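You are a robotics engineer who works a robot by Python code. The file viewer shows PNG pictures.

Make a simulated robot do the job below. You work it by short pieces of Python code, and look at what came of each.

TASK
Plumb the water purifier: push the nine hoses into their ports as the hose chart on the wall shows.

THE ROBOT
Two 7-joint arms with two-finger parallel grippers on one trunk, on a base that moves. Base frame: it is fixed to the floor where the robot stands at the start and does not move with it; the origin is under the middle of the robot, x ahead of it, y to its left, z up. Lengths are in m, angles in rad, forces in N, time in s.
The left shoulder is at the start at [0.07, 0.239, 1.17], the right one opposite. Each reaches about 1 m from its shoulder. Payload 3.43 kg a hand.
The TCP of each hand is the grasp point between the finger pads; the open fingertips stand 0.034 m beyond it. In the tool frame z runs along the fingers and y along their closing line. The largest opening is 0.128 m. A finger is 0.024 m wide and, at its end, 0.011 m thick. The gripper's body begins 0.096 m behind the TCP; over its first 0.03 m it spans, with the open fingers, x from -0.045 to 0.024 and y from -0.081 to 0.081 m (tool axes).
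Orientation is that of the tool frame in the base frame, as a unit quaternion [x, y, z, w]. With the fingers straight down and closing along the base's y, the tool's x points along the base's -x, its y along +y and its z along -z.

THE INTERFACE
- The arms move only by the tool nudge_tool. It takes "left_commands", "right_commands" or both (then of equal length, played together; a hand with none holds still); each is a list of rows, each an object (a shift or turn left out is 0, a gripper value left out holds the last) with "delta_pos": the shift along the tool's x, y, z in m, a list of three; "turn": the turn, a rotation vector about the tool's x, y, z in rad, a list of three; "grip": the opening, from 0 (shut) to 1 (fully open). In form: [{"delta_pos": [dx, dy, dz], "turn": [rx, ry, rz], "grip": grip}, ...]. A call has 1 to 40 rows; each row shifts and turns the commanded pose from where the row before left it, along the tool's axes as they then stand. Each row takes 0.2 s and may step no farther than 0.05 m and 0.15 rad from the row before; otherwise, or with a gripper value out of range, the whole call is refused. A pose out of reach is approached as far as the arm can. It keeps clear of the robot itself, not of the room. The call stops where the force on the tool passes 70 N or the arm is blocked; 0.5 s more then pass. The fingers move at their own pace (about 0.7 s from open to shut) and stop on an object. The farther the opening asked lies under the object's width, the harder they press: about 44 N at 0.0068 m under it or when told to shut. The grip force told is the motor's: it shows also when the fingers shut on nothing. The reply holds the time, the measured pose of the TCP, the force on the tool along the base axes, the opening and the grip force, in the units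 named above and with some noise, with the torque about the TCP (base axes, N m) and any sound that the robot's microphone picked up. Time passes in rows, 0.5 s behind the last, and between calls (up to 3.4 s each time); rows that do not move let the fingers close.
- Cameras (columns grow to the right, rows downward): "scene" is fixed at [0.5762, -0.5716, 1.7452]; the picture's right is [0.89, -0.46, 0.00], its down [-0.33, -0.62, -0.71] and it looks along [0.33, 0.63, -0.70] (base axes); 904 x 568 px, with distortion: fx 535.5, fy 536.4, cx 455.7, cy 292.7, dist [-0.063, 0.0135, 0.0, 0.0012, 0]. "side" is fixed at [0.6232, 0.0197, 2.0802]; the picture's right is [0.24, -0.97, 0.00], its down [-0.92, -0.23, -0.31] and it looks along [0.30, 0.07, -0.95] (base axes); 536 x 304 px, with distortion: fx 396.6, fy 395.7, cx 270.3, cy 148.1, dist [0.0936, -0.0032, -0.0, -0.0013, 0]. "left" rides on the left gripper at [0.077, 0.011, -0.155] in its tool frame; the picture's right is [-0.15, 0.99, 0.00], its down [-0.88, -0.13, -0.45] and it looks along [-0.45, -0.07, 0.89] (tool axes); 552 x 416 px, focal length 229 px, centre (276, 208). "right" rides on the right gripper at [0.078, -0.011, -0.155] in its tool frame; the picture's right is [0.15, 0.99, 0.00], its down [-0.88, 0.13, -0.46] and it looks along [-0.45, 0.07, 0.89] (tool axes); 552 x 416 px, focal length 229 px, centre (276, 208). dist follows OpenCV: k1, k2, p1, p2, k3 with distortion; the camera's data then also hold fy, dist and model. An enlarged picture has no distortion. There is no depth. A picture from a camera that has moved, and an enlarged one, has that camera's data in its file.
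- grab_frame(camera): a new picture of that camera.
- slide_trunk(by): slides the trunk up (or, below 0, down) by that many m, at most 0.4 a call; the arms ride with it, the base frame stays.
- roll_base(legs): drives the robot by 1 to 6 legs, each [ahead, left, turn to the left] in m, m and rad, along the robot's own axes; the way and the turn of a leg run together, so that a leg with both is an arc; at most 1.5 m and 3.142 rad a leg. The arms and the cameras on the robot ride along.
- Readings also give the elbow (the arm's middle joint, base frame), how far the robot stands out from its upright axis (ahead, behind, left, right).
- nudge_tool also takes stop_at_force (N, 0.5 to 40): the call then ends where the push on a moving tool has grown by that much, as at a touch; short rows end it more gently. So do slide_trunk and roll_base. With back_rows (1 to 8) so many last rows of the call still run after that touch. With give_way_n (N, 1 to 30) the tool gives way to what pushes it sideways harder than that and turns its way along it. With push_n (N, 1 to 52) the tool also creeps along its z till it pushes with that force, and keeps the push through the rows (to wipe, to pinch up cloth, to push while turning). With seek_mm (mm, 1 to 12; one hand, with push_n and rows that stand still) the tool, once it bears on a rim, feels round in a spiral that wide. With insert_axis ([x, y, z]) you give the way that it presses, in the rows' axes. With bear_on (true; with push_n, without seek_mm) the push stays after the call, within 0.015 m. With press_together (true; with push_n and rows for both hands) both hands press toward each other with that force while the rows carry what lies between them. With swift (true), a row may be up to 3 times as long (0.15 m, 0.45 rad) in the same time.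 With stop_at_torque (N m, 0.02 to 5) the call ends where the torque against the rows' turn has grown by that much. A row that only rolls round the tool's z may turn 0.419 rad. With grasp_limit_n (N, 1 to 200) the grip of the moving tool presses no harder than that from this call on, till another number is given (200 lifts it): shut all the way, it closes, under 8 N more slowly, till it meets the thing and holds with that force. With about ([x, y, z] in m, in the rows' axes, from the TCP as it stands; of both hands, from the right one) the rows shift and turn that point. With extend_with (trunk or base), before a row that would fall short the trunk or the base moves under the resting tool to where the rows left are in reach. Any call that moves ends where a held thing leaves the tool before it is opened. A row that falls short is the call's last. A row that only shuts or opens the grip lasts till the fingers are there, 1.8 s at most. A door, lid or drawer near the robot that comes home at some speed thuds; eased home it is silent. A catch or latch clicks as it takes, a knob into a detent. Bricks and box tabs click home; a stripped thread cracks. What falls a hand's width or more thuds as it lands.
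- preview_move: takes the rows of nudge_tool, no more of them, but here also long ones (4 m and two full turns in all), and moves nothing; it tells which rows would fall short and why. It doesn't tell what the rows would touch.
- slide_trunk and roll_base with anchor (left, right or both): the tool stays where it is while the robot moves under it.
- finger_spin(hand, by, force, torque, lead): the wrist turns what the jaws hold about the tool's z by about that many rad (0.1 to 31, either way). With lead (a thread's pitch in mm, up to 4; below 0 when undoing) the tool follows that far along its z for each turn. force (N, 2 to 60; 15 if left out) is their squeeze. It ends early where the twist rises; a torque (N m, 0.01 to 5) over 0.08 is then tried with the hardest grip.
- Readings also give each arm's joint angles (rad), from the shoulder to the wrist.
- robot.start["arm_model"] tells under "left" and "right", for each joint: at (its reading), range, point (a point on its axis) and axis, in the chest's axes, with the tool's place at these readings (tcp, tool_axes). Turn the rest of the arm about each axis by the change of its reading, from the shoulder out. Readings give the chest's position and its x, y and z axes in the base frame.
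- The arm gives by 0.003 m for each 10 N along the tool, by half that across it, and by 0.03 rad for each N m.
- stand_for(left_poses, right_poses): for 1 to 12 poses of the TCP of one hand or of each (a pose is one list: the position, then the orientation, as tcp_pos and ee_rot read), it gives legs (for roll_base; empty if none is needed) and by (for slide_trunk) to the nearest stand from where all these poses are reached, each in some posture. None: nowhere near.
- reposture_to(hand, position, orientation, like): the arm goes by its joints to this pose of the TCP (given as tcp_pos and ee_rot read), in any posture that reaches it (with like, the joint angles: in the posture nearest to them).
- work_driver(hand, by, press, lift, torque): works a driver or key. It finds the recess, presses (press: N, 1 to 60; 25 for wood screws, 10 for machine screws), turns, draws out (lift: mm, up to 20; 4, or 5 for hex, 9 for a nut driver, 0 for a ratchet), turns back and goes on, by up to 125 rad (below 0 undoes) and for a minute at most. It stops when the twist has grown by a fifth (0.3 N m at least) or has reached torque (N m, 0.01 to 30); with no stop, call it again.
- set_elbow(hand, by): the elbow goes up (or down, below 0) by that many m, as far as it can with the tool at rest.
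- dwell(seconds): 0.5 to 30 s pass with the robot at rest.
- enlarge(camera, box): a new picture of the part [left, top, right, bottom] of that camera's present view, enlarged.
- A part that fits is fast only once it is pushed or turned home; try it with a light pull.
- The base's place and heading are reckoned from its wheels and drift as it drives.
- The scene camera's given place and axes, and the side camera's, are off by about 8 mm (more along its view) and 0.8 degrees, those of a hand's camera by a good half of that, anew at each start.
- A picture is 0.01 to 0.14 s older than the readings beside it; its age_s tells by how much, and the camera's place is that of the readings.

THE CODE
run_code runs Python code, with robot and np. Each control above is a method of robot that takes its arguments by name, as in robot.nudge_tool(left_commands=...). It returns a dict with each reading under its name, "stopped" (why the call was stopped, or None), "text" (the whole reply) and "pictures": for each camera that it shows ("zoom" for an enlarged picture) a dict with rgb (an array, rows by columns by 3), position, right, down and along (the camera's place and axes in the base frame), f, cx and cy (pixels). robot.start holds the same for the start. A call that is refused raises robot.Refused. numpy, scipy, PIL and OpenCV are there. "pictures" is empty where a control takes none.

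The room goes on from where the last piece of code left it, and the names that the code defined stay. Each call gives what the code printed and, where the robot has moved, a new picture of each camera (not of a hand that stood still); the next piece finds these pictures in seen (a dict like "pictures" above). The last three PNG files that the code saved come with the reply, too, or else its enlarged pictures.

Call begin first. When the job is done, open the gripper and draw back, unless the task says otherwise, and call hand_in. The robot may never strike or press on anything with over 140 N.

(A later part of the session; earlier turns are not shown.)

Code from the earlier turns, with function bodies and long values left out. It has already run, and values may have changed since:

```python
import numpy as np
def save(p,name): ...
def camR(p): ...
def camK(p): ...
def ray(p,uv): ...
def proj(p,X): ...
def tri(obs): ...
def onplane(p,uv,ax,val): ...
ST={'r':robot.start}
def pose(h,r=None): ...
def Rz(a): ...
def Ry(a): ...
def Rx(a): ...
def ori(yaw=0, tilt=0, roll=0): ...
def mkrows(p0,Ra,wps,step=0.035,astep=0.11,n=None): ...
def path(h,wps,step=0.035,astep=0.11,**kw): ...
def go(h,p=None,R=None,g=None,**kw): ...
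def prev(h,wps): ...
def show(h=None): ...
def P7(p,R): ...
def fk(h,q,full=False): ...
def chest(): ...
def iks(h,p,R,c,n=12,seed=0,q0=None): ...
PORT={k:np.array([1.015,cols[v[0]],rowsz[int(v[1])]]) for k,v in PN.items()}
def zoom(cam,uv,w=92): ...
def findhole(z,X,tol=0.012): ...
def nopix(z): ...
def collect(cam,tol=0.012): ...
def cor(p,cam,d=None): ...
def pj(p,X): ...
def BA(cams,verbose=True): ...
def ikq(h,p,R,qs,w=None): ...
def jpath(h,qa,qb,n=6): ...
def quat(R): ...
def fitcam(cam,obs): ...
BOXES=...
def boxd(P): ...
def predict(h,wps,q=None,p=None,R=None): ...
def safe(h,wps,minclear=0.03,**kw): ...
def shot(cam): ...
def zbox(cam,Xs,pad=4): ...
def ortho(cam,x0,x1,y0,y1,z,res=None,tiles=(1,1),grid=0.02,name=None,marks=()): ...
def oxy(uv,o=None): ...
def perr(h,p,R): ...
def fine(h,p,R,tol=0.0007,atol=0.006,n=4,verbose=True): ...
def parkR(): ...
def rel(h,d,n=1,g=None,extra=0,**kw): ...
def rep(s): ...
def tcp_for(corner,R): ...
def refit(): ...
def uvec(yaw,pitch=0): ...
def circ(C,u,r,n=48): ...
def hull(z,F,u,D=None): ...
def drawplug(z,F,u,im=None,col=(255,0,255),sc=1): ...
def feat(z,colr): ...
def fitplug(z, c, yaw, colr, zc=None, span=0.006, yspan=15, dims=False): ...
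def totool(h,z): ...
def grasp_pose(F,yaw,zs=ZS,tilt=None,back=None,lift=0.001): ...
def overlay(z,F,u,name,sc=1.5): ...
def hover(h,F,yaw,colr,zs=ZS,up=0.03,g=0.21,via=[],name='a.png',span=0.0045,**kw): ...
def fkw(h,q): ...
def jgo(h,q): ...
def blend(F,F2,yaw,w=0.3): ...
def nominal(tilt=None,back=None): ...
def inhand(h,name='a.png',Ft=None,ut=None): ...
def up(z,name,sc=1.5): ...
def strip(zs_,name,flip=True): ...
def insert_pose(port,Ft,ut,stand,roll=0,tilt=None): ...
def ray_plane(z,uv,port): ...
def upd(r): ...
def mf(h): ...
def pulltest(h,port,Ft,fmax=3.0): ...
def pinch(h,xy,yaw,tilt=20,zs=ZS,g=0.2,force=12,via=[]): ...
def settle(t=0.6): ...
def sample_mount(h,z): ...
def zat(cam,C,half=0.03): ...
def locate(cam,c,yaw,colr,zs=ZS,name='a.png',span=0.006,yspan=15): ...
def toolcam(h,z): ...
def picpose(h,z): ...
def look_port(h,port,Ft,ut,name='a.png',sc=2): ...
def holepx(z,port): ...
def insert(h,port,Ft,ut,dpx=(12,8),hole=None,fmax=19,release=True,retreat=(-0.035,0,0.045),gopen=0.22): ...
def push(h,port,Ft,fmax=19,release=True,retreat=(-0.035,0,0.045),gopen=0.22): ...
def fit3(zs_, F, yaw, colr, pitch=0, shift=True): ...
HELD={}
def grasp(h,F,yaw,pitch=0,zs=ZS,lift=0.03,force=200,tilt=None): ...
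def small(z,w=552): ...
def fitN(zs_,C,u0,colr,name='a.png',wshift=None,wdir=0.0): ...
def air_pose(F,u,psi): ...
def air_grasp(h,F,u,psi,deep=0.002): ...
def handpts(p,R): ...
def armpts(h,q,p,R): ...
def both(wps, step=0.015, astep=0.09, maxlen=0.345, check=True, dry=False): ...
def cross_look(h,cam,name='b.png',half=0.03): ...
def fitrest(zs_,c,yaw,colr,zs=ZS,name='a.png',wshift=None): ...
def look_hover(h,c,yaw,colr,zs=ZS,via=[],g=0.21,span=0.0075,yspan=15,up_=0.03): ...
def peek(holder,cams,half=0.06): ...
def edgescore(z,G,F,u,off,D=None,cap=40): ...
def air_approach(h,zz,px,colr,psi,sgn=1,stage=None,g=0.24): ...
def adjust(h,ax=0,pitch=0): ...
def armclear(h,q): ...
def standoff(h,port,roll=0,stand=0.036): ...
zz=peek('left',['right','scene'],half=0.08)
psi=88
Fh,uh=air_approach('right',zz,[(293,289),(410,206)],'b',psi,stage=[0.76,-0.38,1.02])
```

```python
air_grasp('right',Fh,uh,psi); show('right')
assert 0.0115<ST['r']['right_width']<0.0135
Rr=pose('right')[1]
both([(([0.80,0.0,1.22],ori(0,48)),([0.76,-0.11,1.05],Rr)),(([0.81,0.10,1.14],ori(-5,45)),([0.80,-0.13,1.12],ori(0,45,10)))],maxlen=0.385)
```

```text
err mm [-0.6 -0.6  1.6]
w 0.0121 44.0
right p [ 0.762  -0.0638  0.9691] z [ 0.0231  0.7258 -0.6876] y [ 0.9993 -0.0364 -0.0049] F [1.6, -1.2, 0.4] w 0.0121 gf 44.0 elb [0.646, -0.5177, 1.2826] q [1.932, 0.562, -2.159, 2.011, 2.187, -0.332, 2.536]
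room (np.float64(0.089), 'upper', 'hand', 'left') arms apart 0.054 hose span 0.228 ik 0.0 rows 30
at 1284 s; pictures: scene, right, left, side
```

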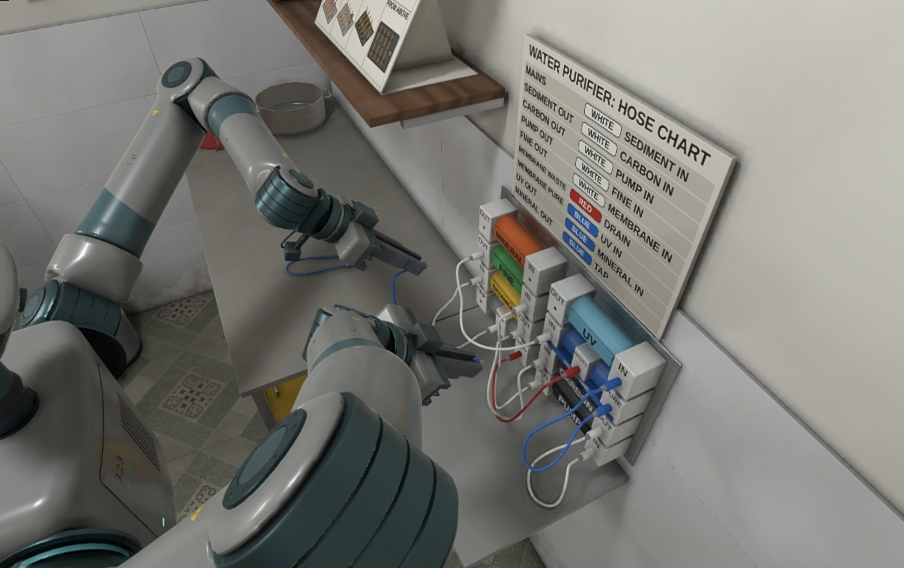

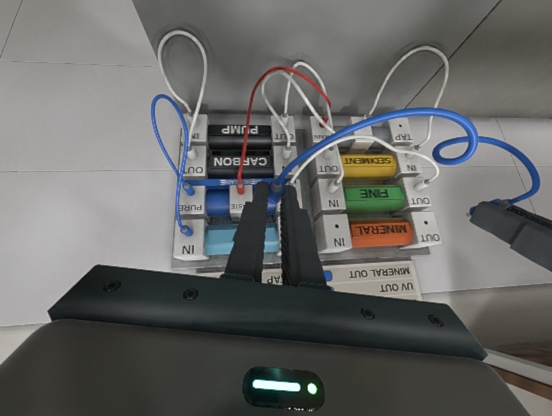

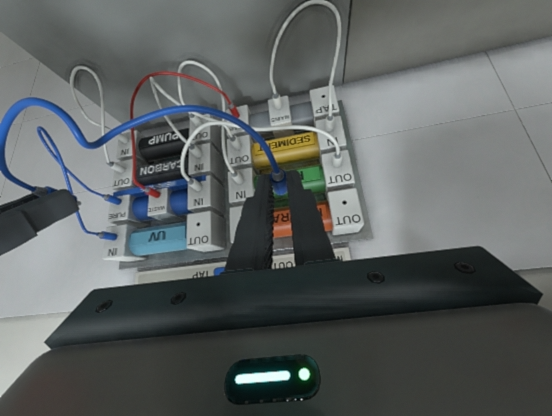

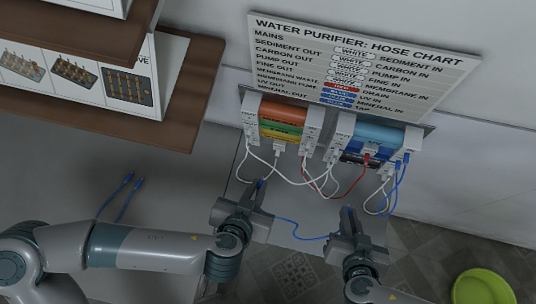

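```python
Ft,ut=HELD['right']; pR=insert_pose('UV_OUT',Ft,ut,0.036,roll=8)
pR2=insert_pose('UV_OUT',Ft,ut,0.08,roll=8)
both([(([0.85,0.11,1.12],ori(-5,48,0)),(pR2[0]+[0,0,0.015],pR2[1])),(([0.885,0.115,1.10],ori(-5,48,0)),pR)],step=0.012)
z=standoff('right','UV_OUT',8); cross_look('right','left')
```

```text
room (np.float64(0.072), 'upper', 'forearm', 'left') arms apart 0.063 hose span 0.212 ik 0.0 rows 13
hole model px [147. 509.]
at 1289 s; pictures: scene, right, left, side, a.png, b.png
```

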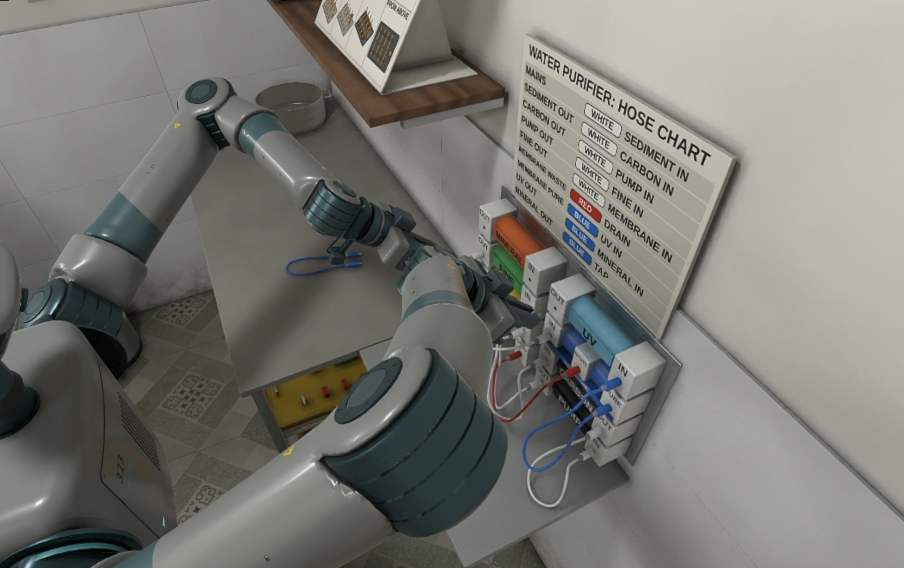

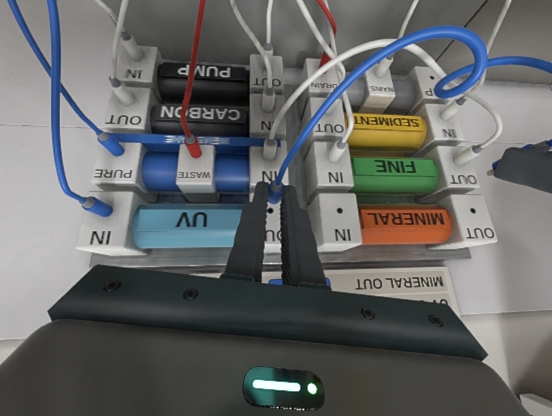

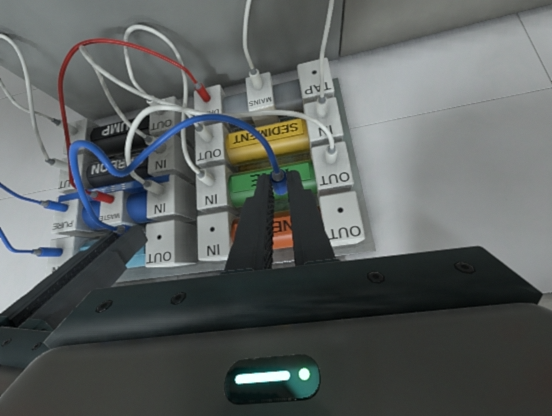

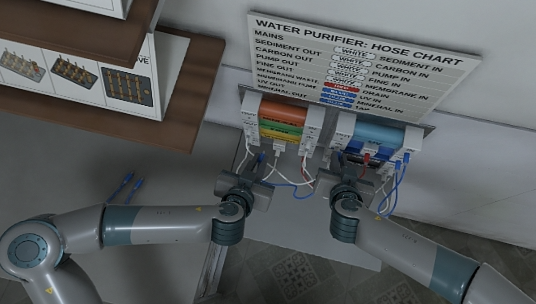

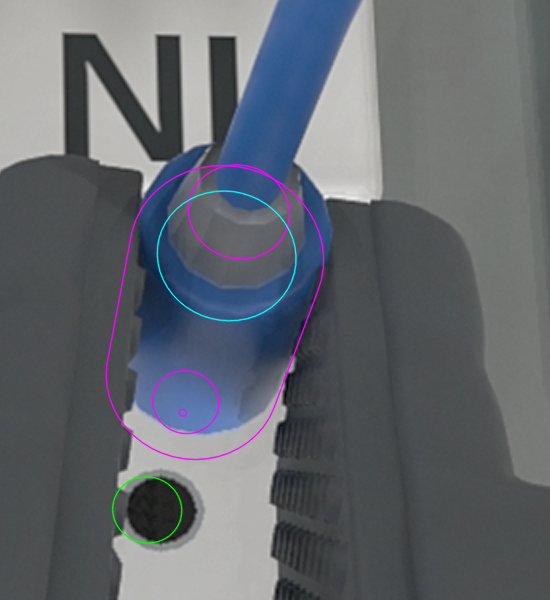

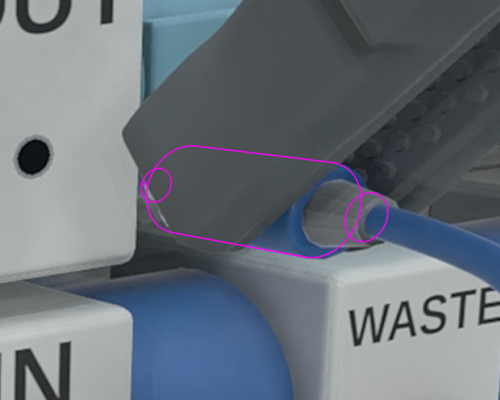

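```python
Ft,ut=HELD['right']; insert('right','UV_OUT',Ft,ut,dpx=(6,-26),retreat=(-0.04,-0.005,0.045))
```

```text
hole px [163. 509.] score 0.92
lat mm [ 0.  -0.   2.6] gap 35.2
HEARD: snap
12.1:(0,0,-0) 10.7:(0,-0,-0) 9.1:(0,-0,-0) 5.5:(-0,-0,0) 7.5:(-0,-0,-0) 5.8:(-0,0,-1) 5.4:(-2,-0,-2) 3.6:(-2,0,-2) 3.1:(-4,-0,-1) 4.2:(-4,-0,-1) 2.8:(-6,-1,-1) 2.7:(-8,-1,-1) 2.5:(-9,-1,-1) 1.0:(-10,-0,-1) 0.5:(-12,-1,-0) -2.3:(-9,-1,0) -2.4:(-9,-1,-1) -2.8:(-11,-1,-1) -2.8:(-14,-1,-0) -2.8:(-17,-1,-0) -2.8:(-20,-2,-0)
pull (gap mm,N) [(-2.8, -17.6), (-2.9, -12.3), (-2.9, -7.7), (-2.8, -3.8), (-2.8, -3.4), (-2.7, -0.9), (-2.8, 1.5), (-2.8, 1.7), (-2.8, 3.1)]
DONE ['PUMP_IN', 'CARB_OUT', 'PURE', 'UV_IN', 'PUMP_OUT', 'FINE_IN', 'CARB_IN', 'SED_OUT', 'DRAIN', 'WASTE', 'MAINS', 'SED_IN', 'MEM_IN', 'FINE_OUT', 'UV_OUT']
at 1319 s; pictures: scene, right, side
```

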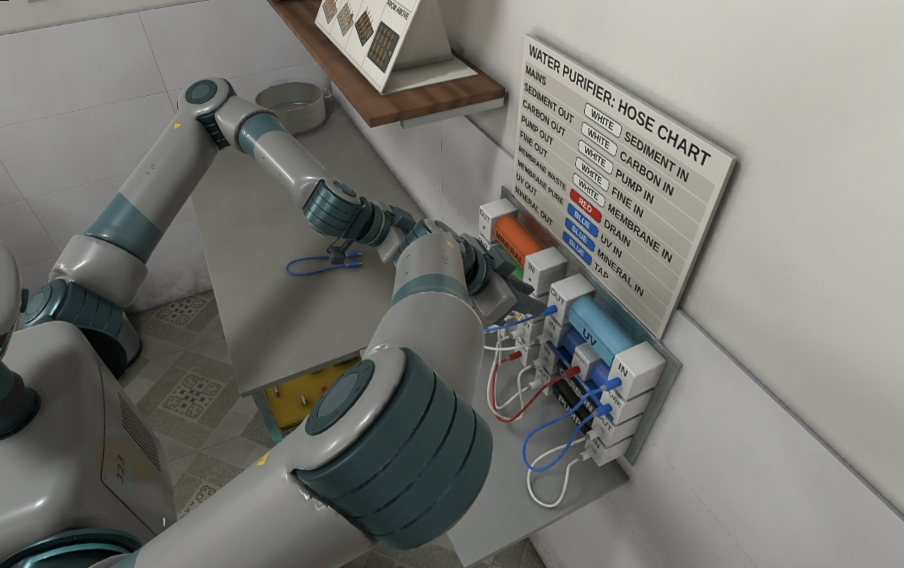

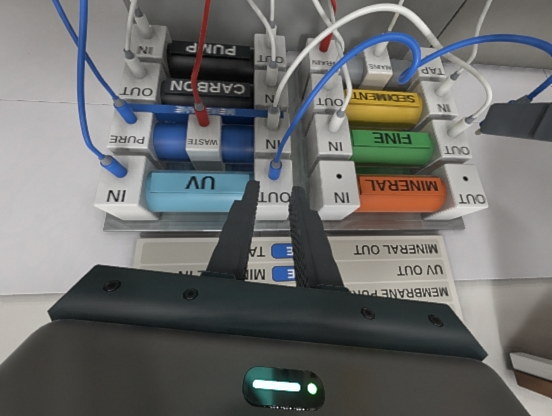

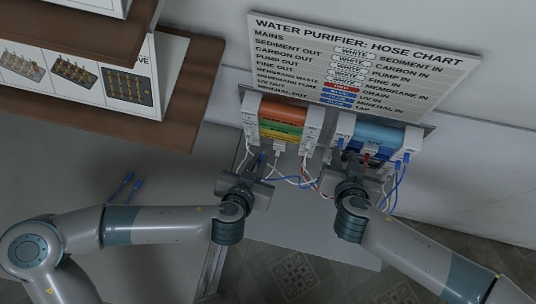

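```python
Ft,ut=HELD['left']; pL=insert_pose('MIN_IN',Ft,ut,0.036,roll=-8); pL2=insert_pose('MIN_IN',Ft,ut,0.075,roll=-8)
both([(None,([0.88,-0.14,1.18],ori(10,45,10))),((pL2[0]+[0,0.03,0.015],pL2[1]),([0.87,-0.22,1.18],ori(40,45,10))),(pL,None)],maxlen=9,step=0.012)
z=standoff('left','MIN_IN',-8); cross_look('left','right')
save(zat('right',PORT['UV_OUT']-[0.01,0,0],0.03),'c.png')
```

```text
room (np.float64(0.038), 'upper', 'forearm', 'left') arms apart 0.119 hose span 0.263 ik 0.0 rows 20
hole model px [314. 388.]
at 1324 s; pictures: scene, right, left, side, a.png, b.png, c.png
```

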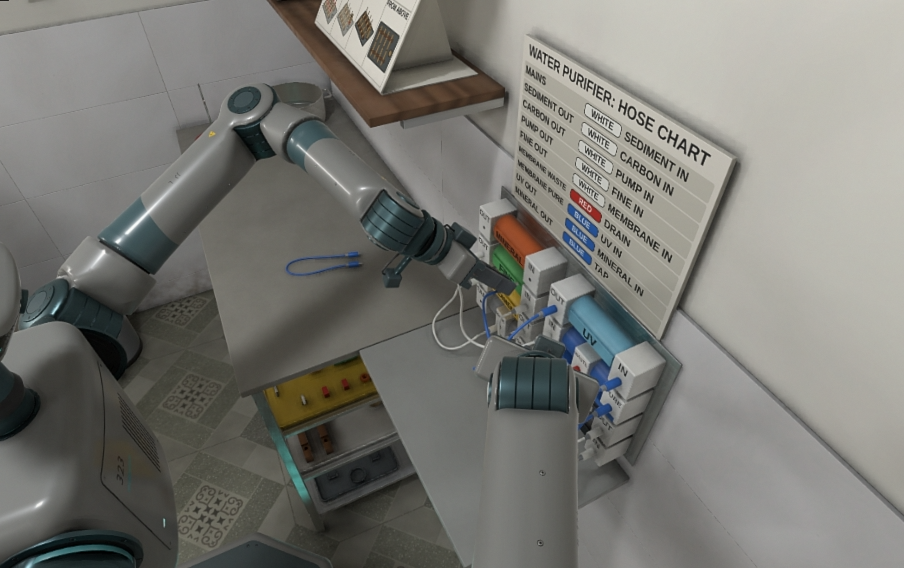

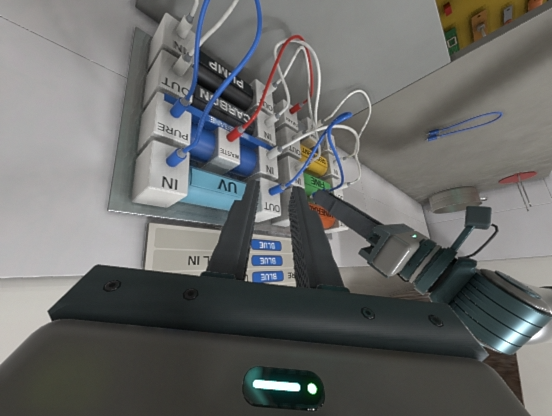

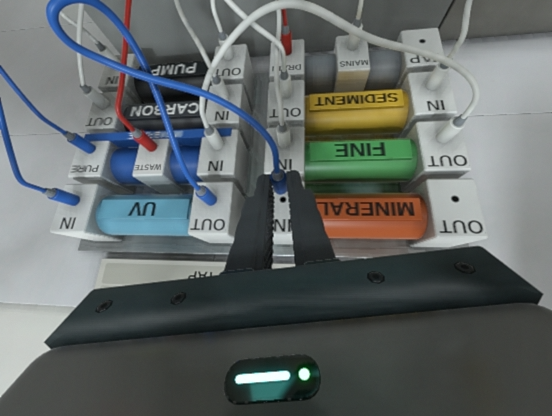

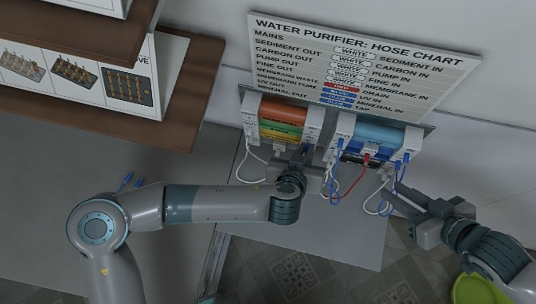

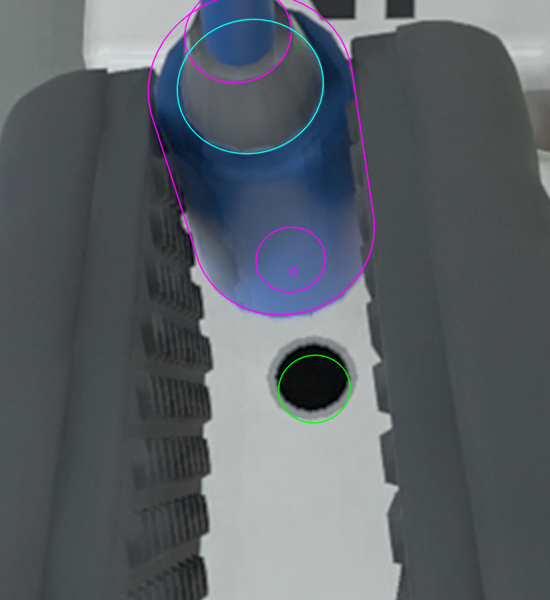

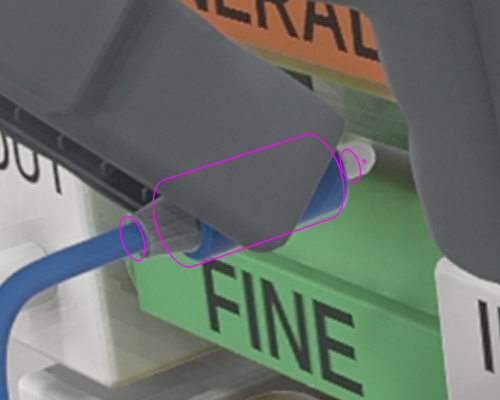

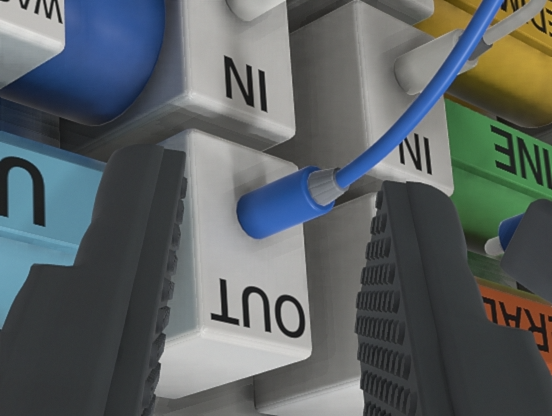

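```python
Ft,ut=HELD['left']
print(armclear('left',np.array(ST['r']['left_joint angles'])))
for roll in (-8,0,8):
    print(roll,predict('left',[insert_pose('MIN_IN',Ft,ut,0.036,roll=roll),insert_pose('MIN_IN',Ft,ut,-0.003,roll=roll)]))
```

```text
(np.float64(0.04), 'upper', 'forearm')
-8 (array([ 1.9704,  0.4723, -1.8468,  1.7403,  1.1351, -1.1116,  1.4996]), (np.float64(0.019), 'upper', 'forearm'), np.float64(0.0))
0 (array([ 2.    ,  0.4068, -1.8851,  1.7115,  1.1483, -1.191 ,  1.4454]), (np.float64(0.029), 'upper', 'forearm'), np.float64(0.0))
8 (array([ 2.0238,  0.3396, -1.9249,  1.6805,  1.1578, -1.2654,  1.3916]), (np.float64(0.033), 'upper', 'forearm'), np.float64(0.0))
at 1324 s; pictures: none, as the robot has not moved
```

```python
Ft,ut=HELD['left']; q0=np.array(ST['r']['left_joint angles']); print(q0, ST['r']['left_elbow'])
print(BOXES)
for roll in (-8,5):
  p,R=insert_pose('MIN_IN',Ft,ut,-0.003,roll=roll)
  for d3 in (-0.6,-0.4,-0.2,0,0.2,0.4,0.6):
    qs=q0.copy(); qs[2]+=d3; w=np.ones(7)*0.3; w[2]=5
    q,e=ikq('left',p,R,qs,w); print(roll,d3,q.round(2),round(e,4),armclear('left',q))
```

```text
[ 2.004  0.503 -1.841  1.88   1.124 -1.168  1.588] [0.6451, 0.3403, 1.323]
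{'upper': ([0.803, 0.21, 1.312], [1.1, 2, 2.2]), 'wall': ([1.05, -2, 0], [2, 2, 3]), 'purifier': ([1.0, -0.29, 0.84], [1.1, 0.21, 1.14]), 'table': ([0.44, 0.22, 0.0], [1.1, 2, 0.805]), 'shelf': ([0.72, -0.31, 0.76], [1.1, 0.22, 0.805]), 'bracket': ([0.855, 0.21, 1.28], [1.1, 2, 1.4])}
-8 -0.6 [ 2.34  0.25 -2.44  1.74  1.33 -0.63  1.72] 0.0 (np.float64(0.06), 'upper', 'forearm')
-8 -0.4 [ 2.23  0.35 -2.24  1.74  1.26 -0.81  1.64] 0.0 (np.float64(0.041), 'upper', 'forearm')
-8 -0.2 [ 2.1   0.43 -2.04  1.74  1.2  -0.97  1.57] 0.0 (np.float64(0.027), 'upper', 'forearm')
-8 0 [ 1.97  0.47 -1.84  1.74  1.13 -1.12  1.5 ] 0.0 (np.float64(0.019), 'upper', 'forearm')
-8 0.2 [ 1.83  0.49 -1.64  1.74  1.06 -1.25  1.42] 0.0 (np.float64(0.021), 'upper', 'forearm')
-8 0.4 [ 1.69  0.49 -1.44  1.74  0.98 -1.38  1.34] 0.0 (np.float64(0.032), 'upper', 'forearm')
-8 0.6 [ 1.55  0.46 -1.24  1.74  0.9  -1.51  1.25] 0.0 (np.float64(0.049), 'upper', 'forearm')
5 -0.6 [ 2.34  0.15 -2.44  1.69  1.4  -0.78  1.57] 0.0 (np.float64(0.086), 'upper', 'forearm')
5 -0.4 [ 2.23  0.25 -2.24  1.69  1.31 -0.97  1.52] 0.0 (np.float64(0.059), 'upper', 'forearm')
5 -0.2 [ 2.1   0.33 -2.04  1.69  1.21 -1.14  1.46] 0.0 (np.float64(0.04), 'upper', 'forearm')
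5 0 [ 1.97  0.38 -1.84  1.69  1.12 -1.29  1.39] 0.0 (np.float64(0.027), 'upper', 'forearm')
5 0.2 [ 1.83  0.4  -1.64  1.69  1.03 -1.43  1.31] 0.0 (np.float64(0.026), 'upper', 'forearm')
5 0.4 [ 1.69  0.4  -1.44  1.69  0.93 -1.56  1.22] 0.0 (np.float64(0.039), 'upper', 'forearm')
5 0.6 [ 1.56  0.37 -1.25  1.69  0.81 -1.69  1.11] 0.0 (np.float64(0.063), 'upper', 'forearm')
at 1324 s; pictures: none, as the robot has not moved
```

```python
Ft,ut=HELD['left']; p,R=insert_pose('MIN_IN',Ft,ut,0.036,roll=0); go('left',p,R); settle()
upd(robot.set_elbow(hand='left',by=0.09)); settle(); show('left')
print(armclear('left',np.array(ST['r']['left_joint angles'])), predict('left',[insert_pose('MIN_IN',Ft,ut,-0.003,roll=0)]))
z=standoff('left','MIN_IN',0)
```

```text
left p [0.9367 0.0007 1.1119] z [ 0.7106  0.0071 -0.7036] y [-0.006  1.     0.004] F [0.5, 0.4, -0.3] w 0.0124 gf 44.2 elb [0.614, 0.2616, 1.4289] q [2.302, 0.291, -2.26, 1.852, 1.269, -0.925, 1.688]
(np.float64(0.081), 'upper', 'forearm') (array([ 2.2452,  0.2766, -2.266 ,  1.7073,  1.3077, -0.8791,  1.5711]), (np.float64(0.058), 'upper', 'forearm'), np.float64(0.0))
hole model px [312. 362.]
at 1330 s; pictures: scene, left, side, a.png
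```

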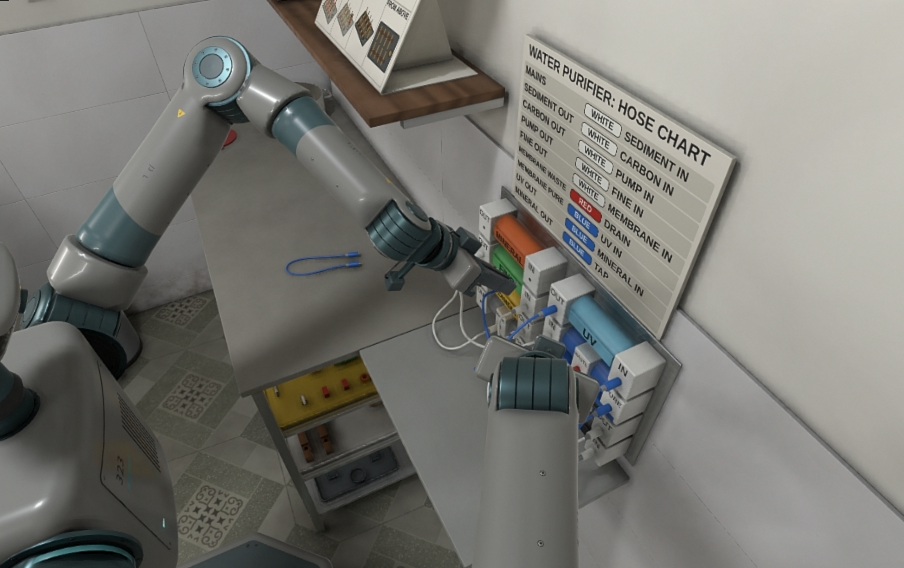

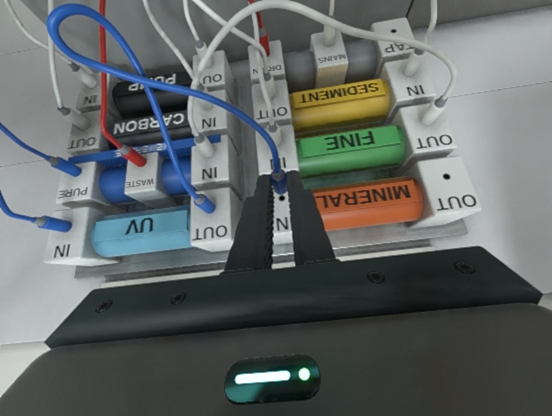

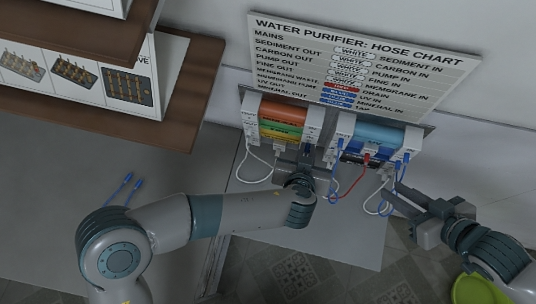

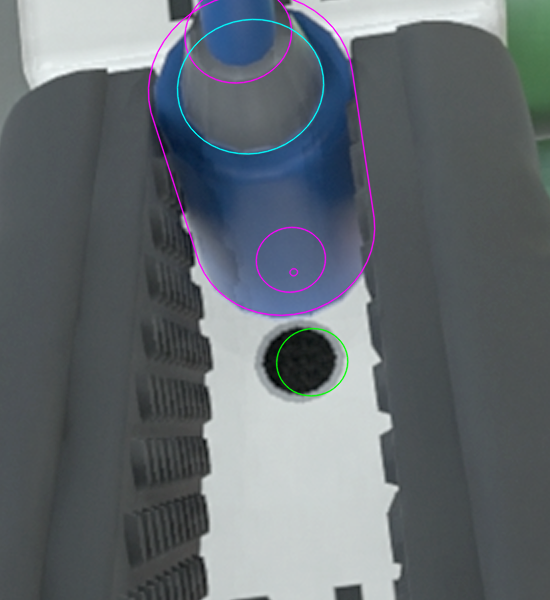

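```python
Ft,ut=HELD['left']; insert('left','MIN_IN',Ft,ut,dpx=(0,2),retreat=(-0.05,0.0,0.035)); show('left'); print(armclear('left',np.array(ST['r']['left_joint angles'])))
```

```text
hole px [299. 360.] score 0.98
lat mm [ 0.  -1.5 -2.6] gap 36.0
HEARD: snap
11.4:(-0,-0,0) 11.4:(-0,0,-1) 10.9:(-1,-0,-1) 10.0:(-2,-0,-0) 9.2:(-3,0,-0) 8.2:(-5,-0,0) 7.8:(-6,0,0) 7.0:(-7,1,2) 6.7:(-9,1,0) 5.7:(-11,1,0) 3.0:(-10,0,0) 2.3:(-9,2,-0) 1.8:(-9,0,0) 2.3:(-12,0,-1) 2.2:(-14,0,-2) 2.2:(-17,1,-1) 2.2:(-18,0,-0) 2.2:(-20,0,1)
pull (gap mm,N) [(2.3, -21.1), (2.3, -14.8), (2.3, -10.8), (2.3, -5.9), (2.3, -2.7), (2.3, -0.9), (2.4, 1.2), (2.4, 1.8), (2.4, 3.7)]
DONE ['PUMP_IN', 'CARB_OUT', 'PURE', 'UV_IN', 'PUMP_OUT', 'FINE_IN', 'CARB_IN', 'SED_OUT', 'DRAIN', 'WASTE', 'MAINS', 'SED_IN', 'MEM_IN', 'FINE_OUT', 'UV_OUT', 'MIN_IN']
left p [0.9198 0.0005 1.1467] z [ 0.7106  0.0012 -0.7036] y [-0.0066  1.     -0.0049] F [0.5, -0.1, -0.1] w 0.0286 gf 0.0 elb [0.6011, 0.2853, 1.4334] q [2.314, 0.349, -2.155, 1.88, 1.311, -1.019, 1.627]
(np.float64(0.085), 'upper', 'forearm')
at 1357 s; pictures: scene, left, side
```

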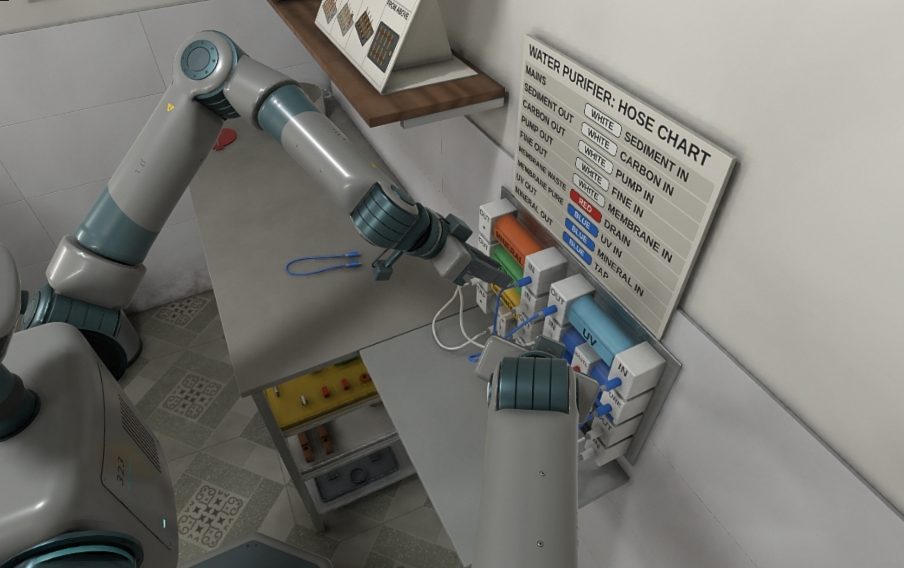

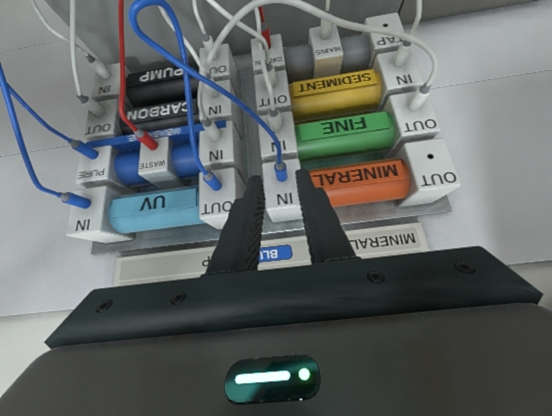

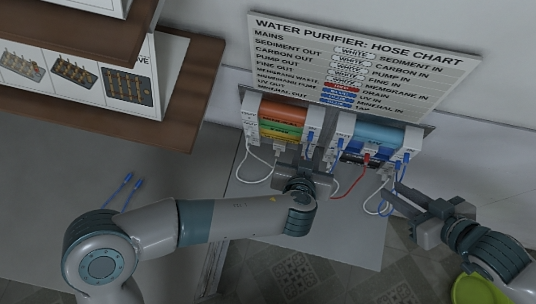

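```python
both([(([0.84,0.04,1.17],ori(0,45)),([0.80,-0.30,1.18],ori(55,50))),(([0.79,0.20,1.10],ori(0,35)),([0.77,-0.42,1.12],ori(80,55))),(([0.79,0.36,1.0],ori(25,25)),([0.77,-0.42,1.02],ori(80,55))),(([0.80,0.50,0.95],ori(65,25)),None)],maxlen=9,step=0.02)
rel('left',[0,0,0],g=0.5,extra=2); rel('right',[0,0,0],g=0.8,extra=2); settle()
show('left')
o=ortho('left',0.70,0.86,0.45,0.60,0.807,name='a.png',res=0.0003)
```

```text
room (np.float64(0.071), 'upper', 'hand', 'left') arms apart 0.185 hose span 0.91 ik 0.0 rows 34
left p [0.8008 0.5023 0.9528] z [ 0.1771  0.3875 -0.9047] y [-0.9053  0.4247  0.0047] F [0.0, 1.1, 0.2] w 0.0644 gf 0.1 elb [0.4528, 0.558, 1.2231] q [1.977, 1.216, -2.098, 1.812, 1.232, -1.464, 1.744]
at 1368 s; pictures: scene, right, left, side, a.png
```

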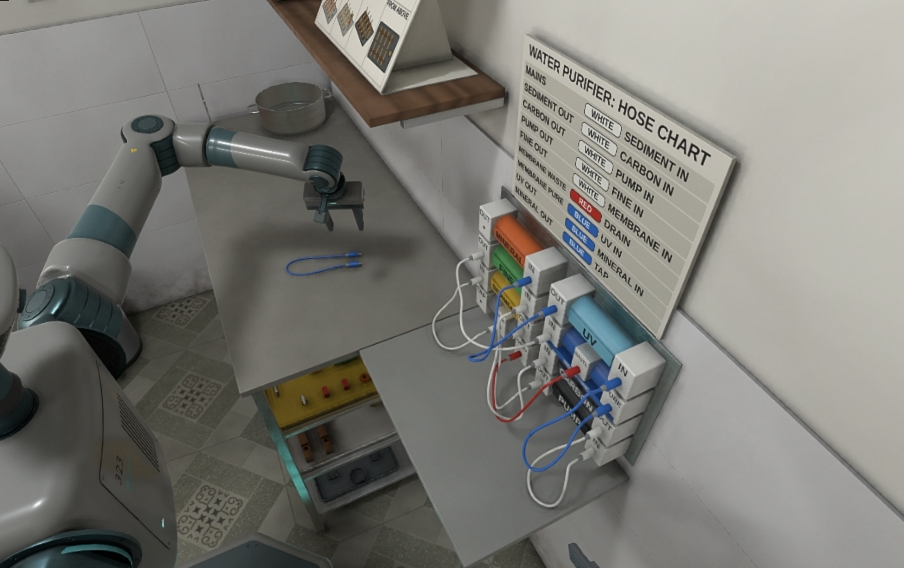

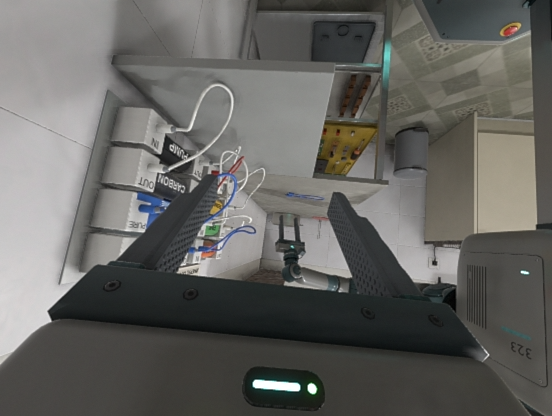

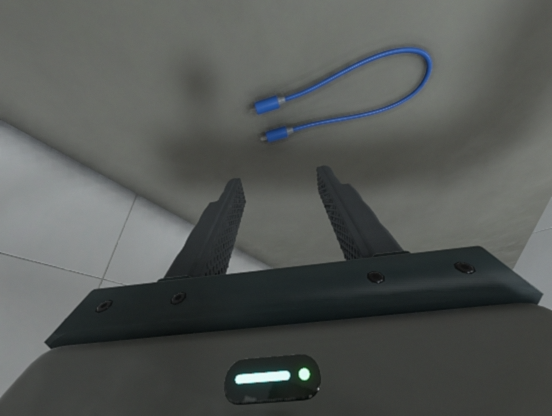

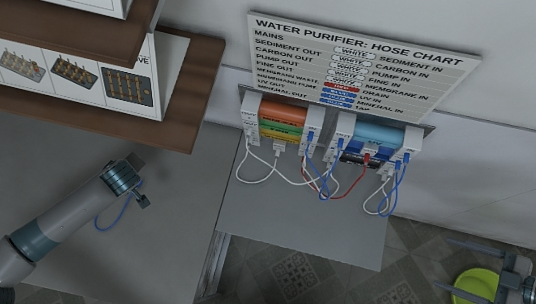

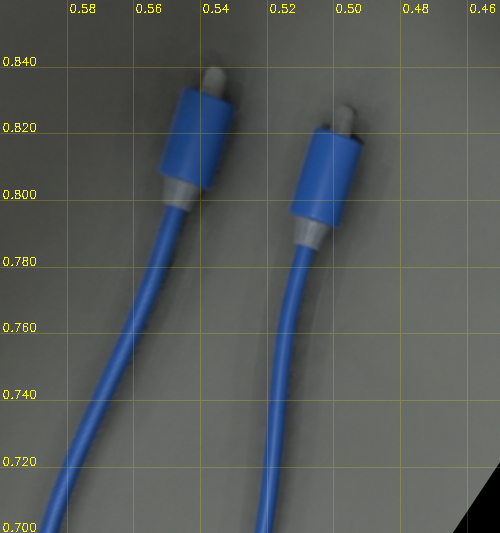

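```python
F,yw,pt=look_hover('left',(0.8185,0.541),-15,'b',zs=0.800,via=[([0.81,0.53,0.94],ori(25,30),0.21)])
show('left')
```

```text
first [0.8308 0.5374 0.807 ] -17.2 0.98
rest F [0.8297 0.5355 0.807 ] yaw -17.2 pitch -0.5 shifts [-0.5 -0.4  0.1  1.8] score 0.88
left p [0.7944 0.547  0.8632] z [ 0.6776 -0.2107 -0.7046] y [ 0.296   0.9552 -0.001 ] F [-0.1, 0.2, -0.3] w 0.0266 gf 0.1 elb [0.3156, 0.5913, 1.1527] q [1.796, 1.576, -2.161, 1.663, 1.869, -0.452, -0.449]
at 1372 s; pictures: scene, left, side, a.png
```

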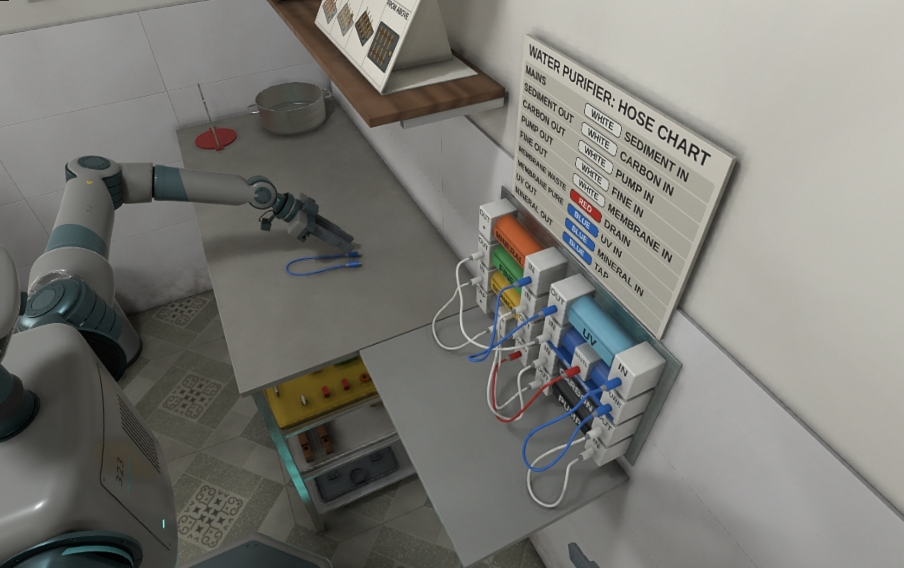

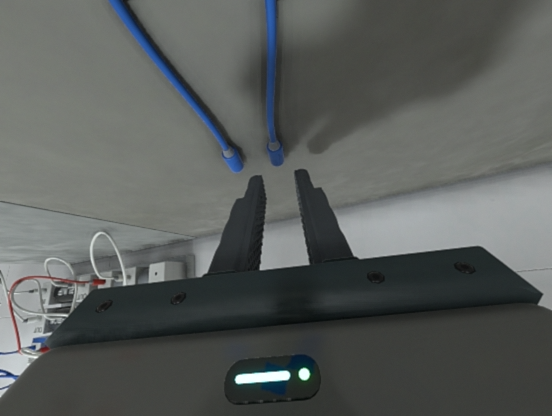

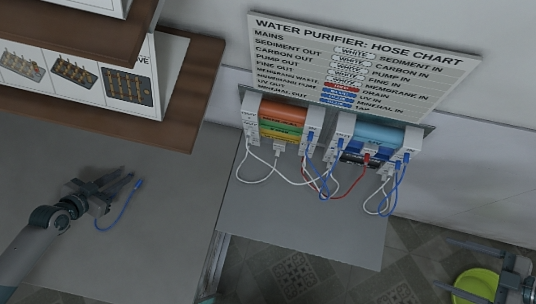

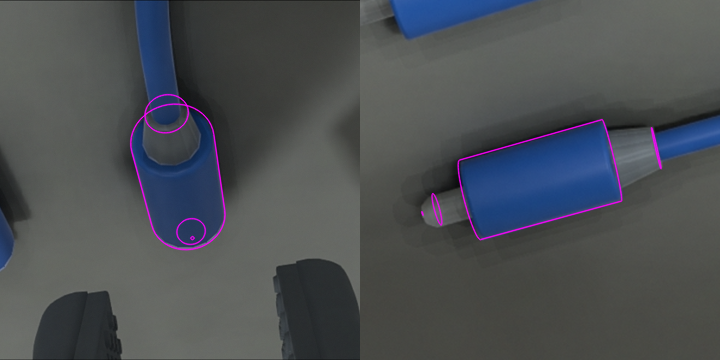

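```python
grasp('left',F,yw,pt,zs=0.800); show('left')
cross_look('left','scene',name='a.png'); z=look_port('left',None,*HELD['left'],name='b.png')
```

```text
STOPPED: stopped in row 10 (left hand): the force on the tool changed by as much as was asked; the commanded pose now l
corner [0.8096 0.5434 0.8004] err mm [ 0.1 -1.7  0.7]
w 0.0111 Ft [-0.0071  0.      0.0436] nominal [-0.0071  0.      0.0446]
left p [0.7958 0.5467 0.8637] z [ 0.6711 -0.2053 -0.7124] y [0.2928 0.9562 0.0003] F [0.4, -0.6, -0.8] w 0.0111 gf 44.6 elb [0.3207, 0.5929, 1.1577] q [1.763, 1.567, -2.138, 1.656, 1.869, -0.447, -0.447]
at 1382 s; pictures: scene, left, side, a.png, b.png
```

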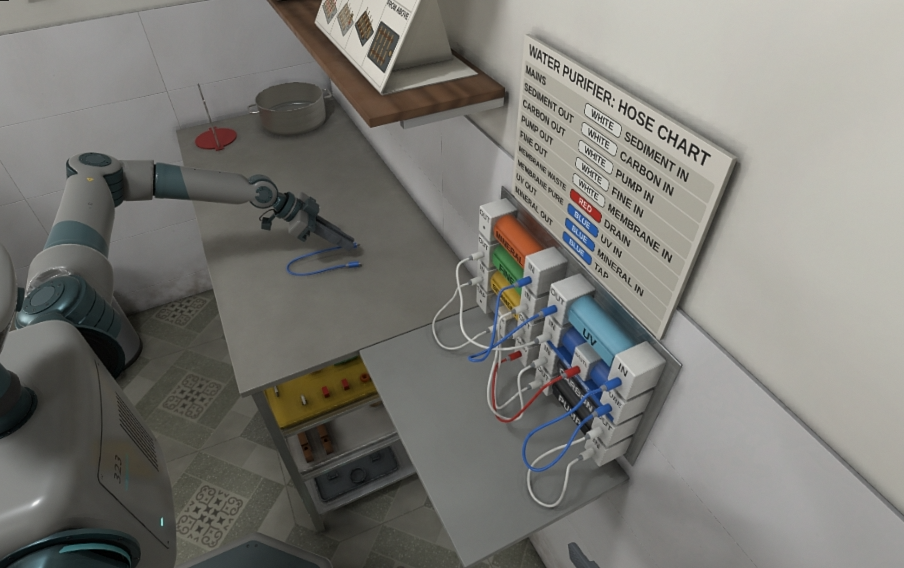

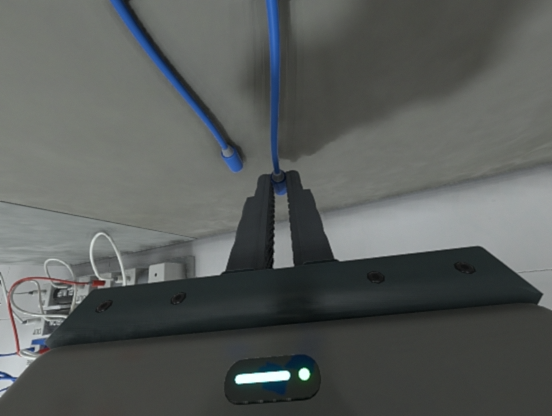

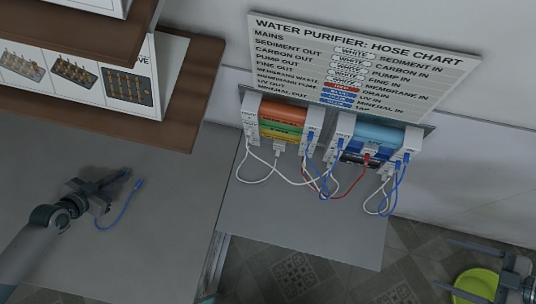

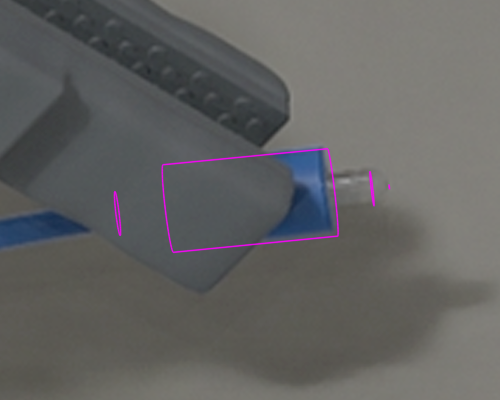

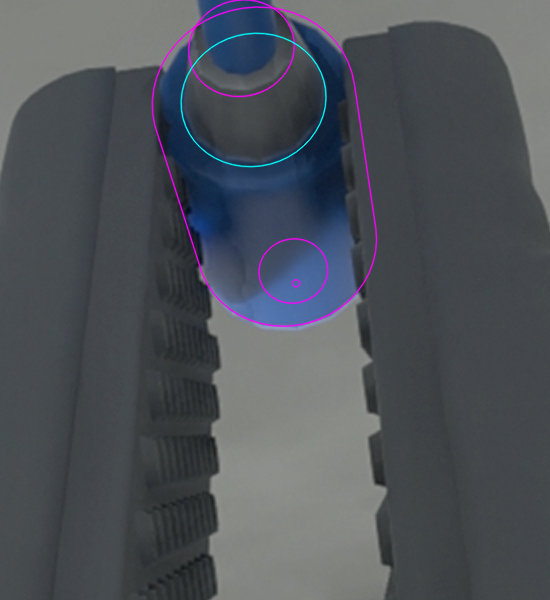

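```python
safe('left',[([0.77,0.51,1.0],ori(-25,45)),([0.71,0.46,1.14],ori(-40,45)),([0.67,0.42,1.27],ori(-45,45))],step=0.012); settle(1)
safe('left',[([0.71,0.2,1.28],ori(-25,45)),([0.765,0.03,1.29],ori(-8,48)),([0.775,-0.05,1.29],ori(-3,48))],step=0.012); settle(6); show('left')
zz=peek('left',['right','scene'],half=0.07)
```

```text
left p [ 0.774  -0.0511  1.2897] z [ 0.7417 -0.0341 -0.6699] y [0.0504 0.9987 0.0049] F [0.8, -0.1, 0.7] w 0.0111 gf 43.6 elb [0.6038, 0.2937, 1.4299] q [2.248, 0.391, -1.501, 2.044, 1.44, -1.607, 1.607]
at 1408 s; pictures: scene, left, side, a.png, b.png
```

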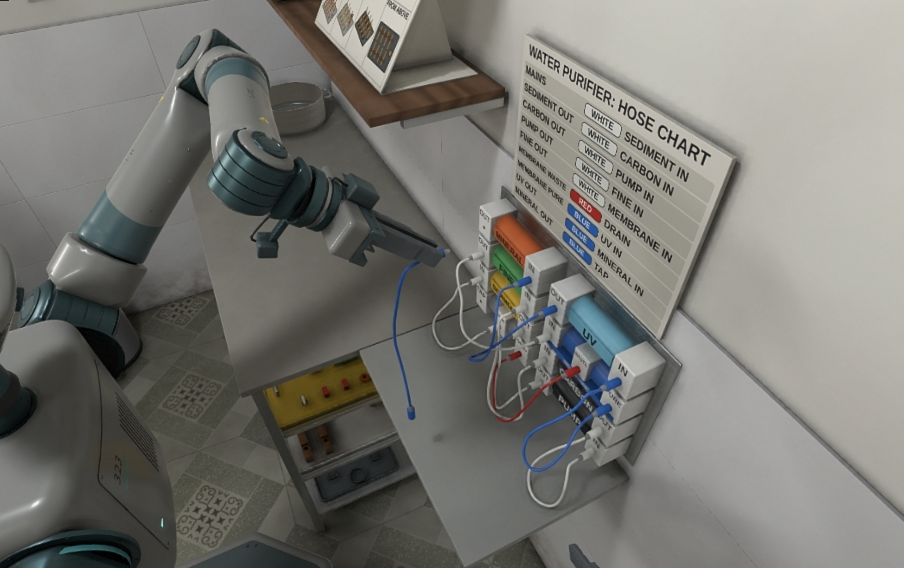

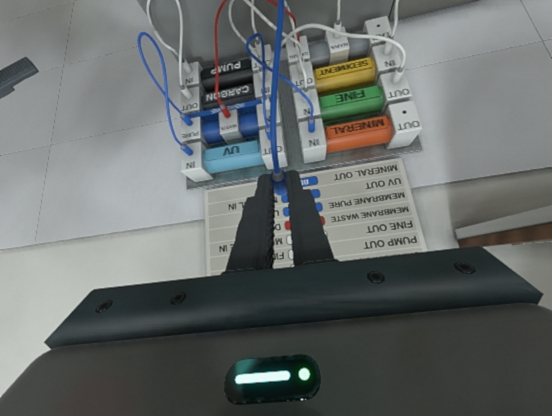

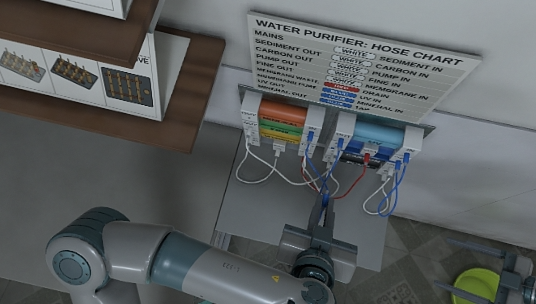

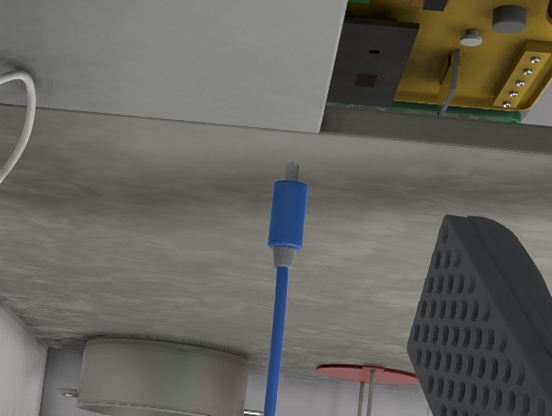

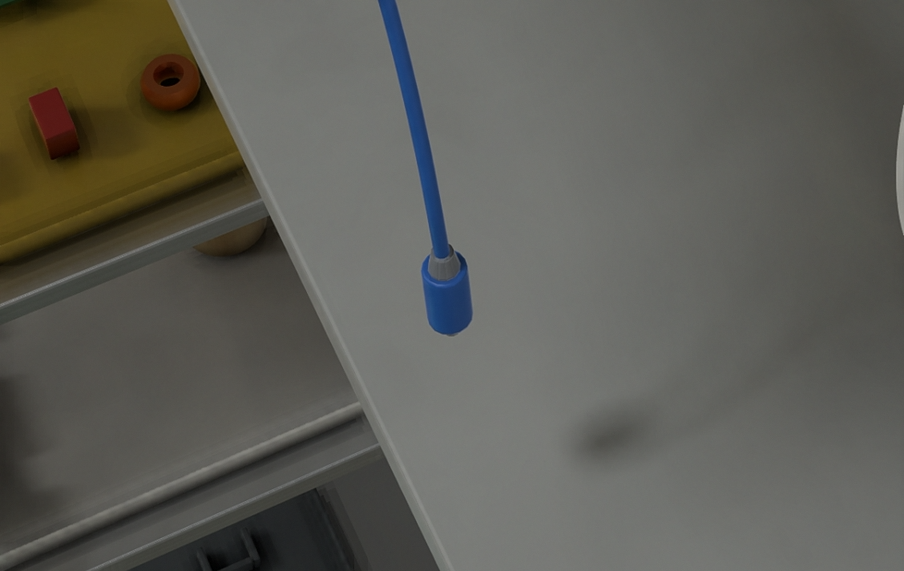

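```python
psi=88; Fh,uh=air_approach('right',zz,[(288,214),(447,294)],'b',psi,stage=[0.75,-0.38,1.02]); print(Fh,uh)
```

```text
tri [ 0.7399 -0.0544  0.9163] [0.0007 0.0007]
fitN F [ 0.7399 -0.0524  0.903 ] u [ 0.012  0.006 -1.   ] shifts [ 0.3  0.1  1.4 -0. ] score 0.86
right p [ 0.7362 -0.1133  0.9413] z [ 0.0249  0.7032 -0.7106] y [ 0.9994 -0.0341  0.0012] F [0.2, -0.2, 0.2] w 0.0306 gf 0.1 elb [0.6276, -0.5572, 1.2706] q [1.922, 0.667, -2.222, 2.105, 2.042, -0.325, 2.58]
fitN F [ 0.7397 -0.0508  0.9023] u [ 0.01   0.023 -1.   ] shifts [-0.2 -0.   0.3  0.6  1.9  0.5] score 0.86
[ 0.7397 -0.0508  0.9023] [ 0.0099  0.0228 -0.9997]
at 1416 s; pictures: scene, right, side, a.png
```

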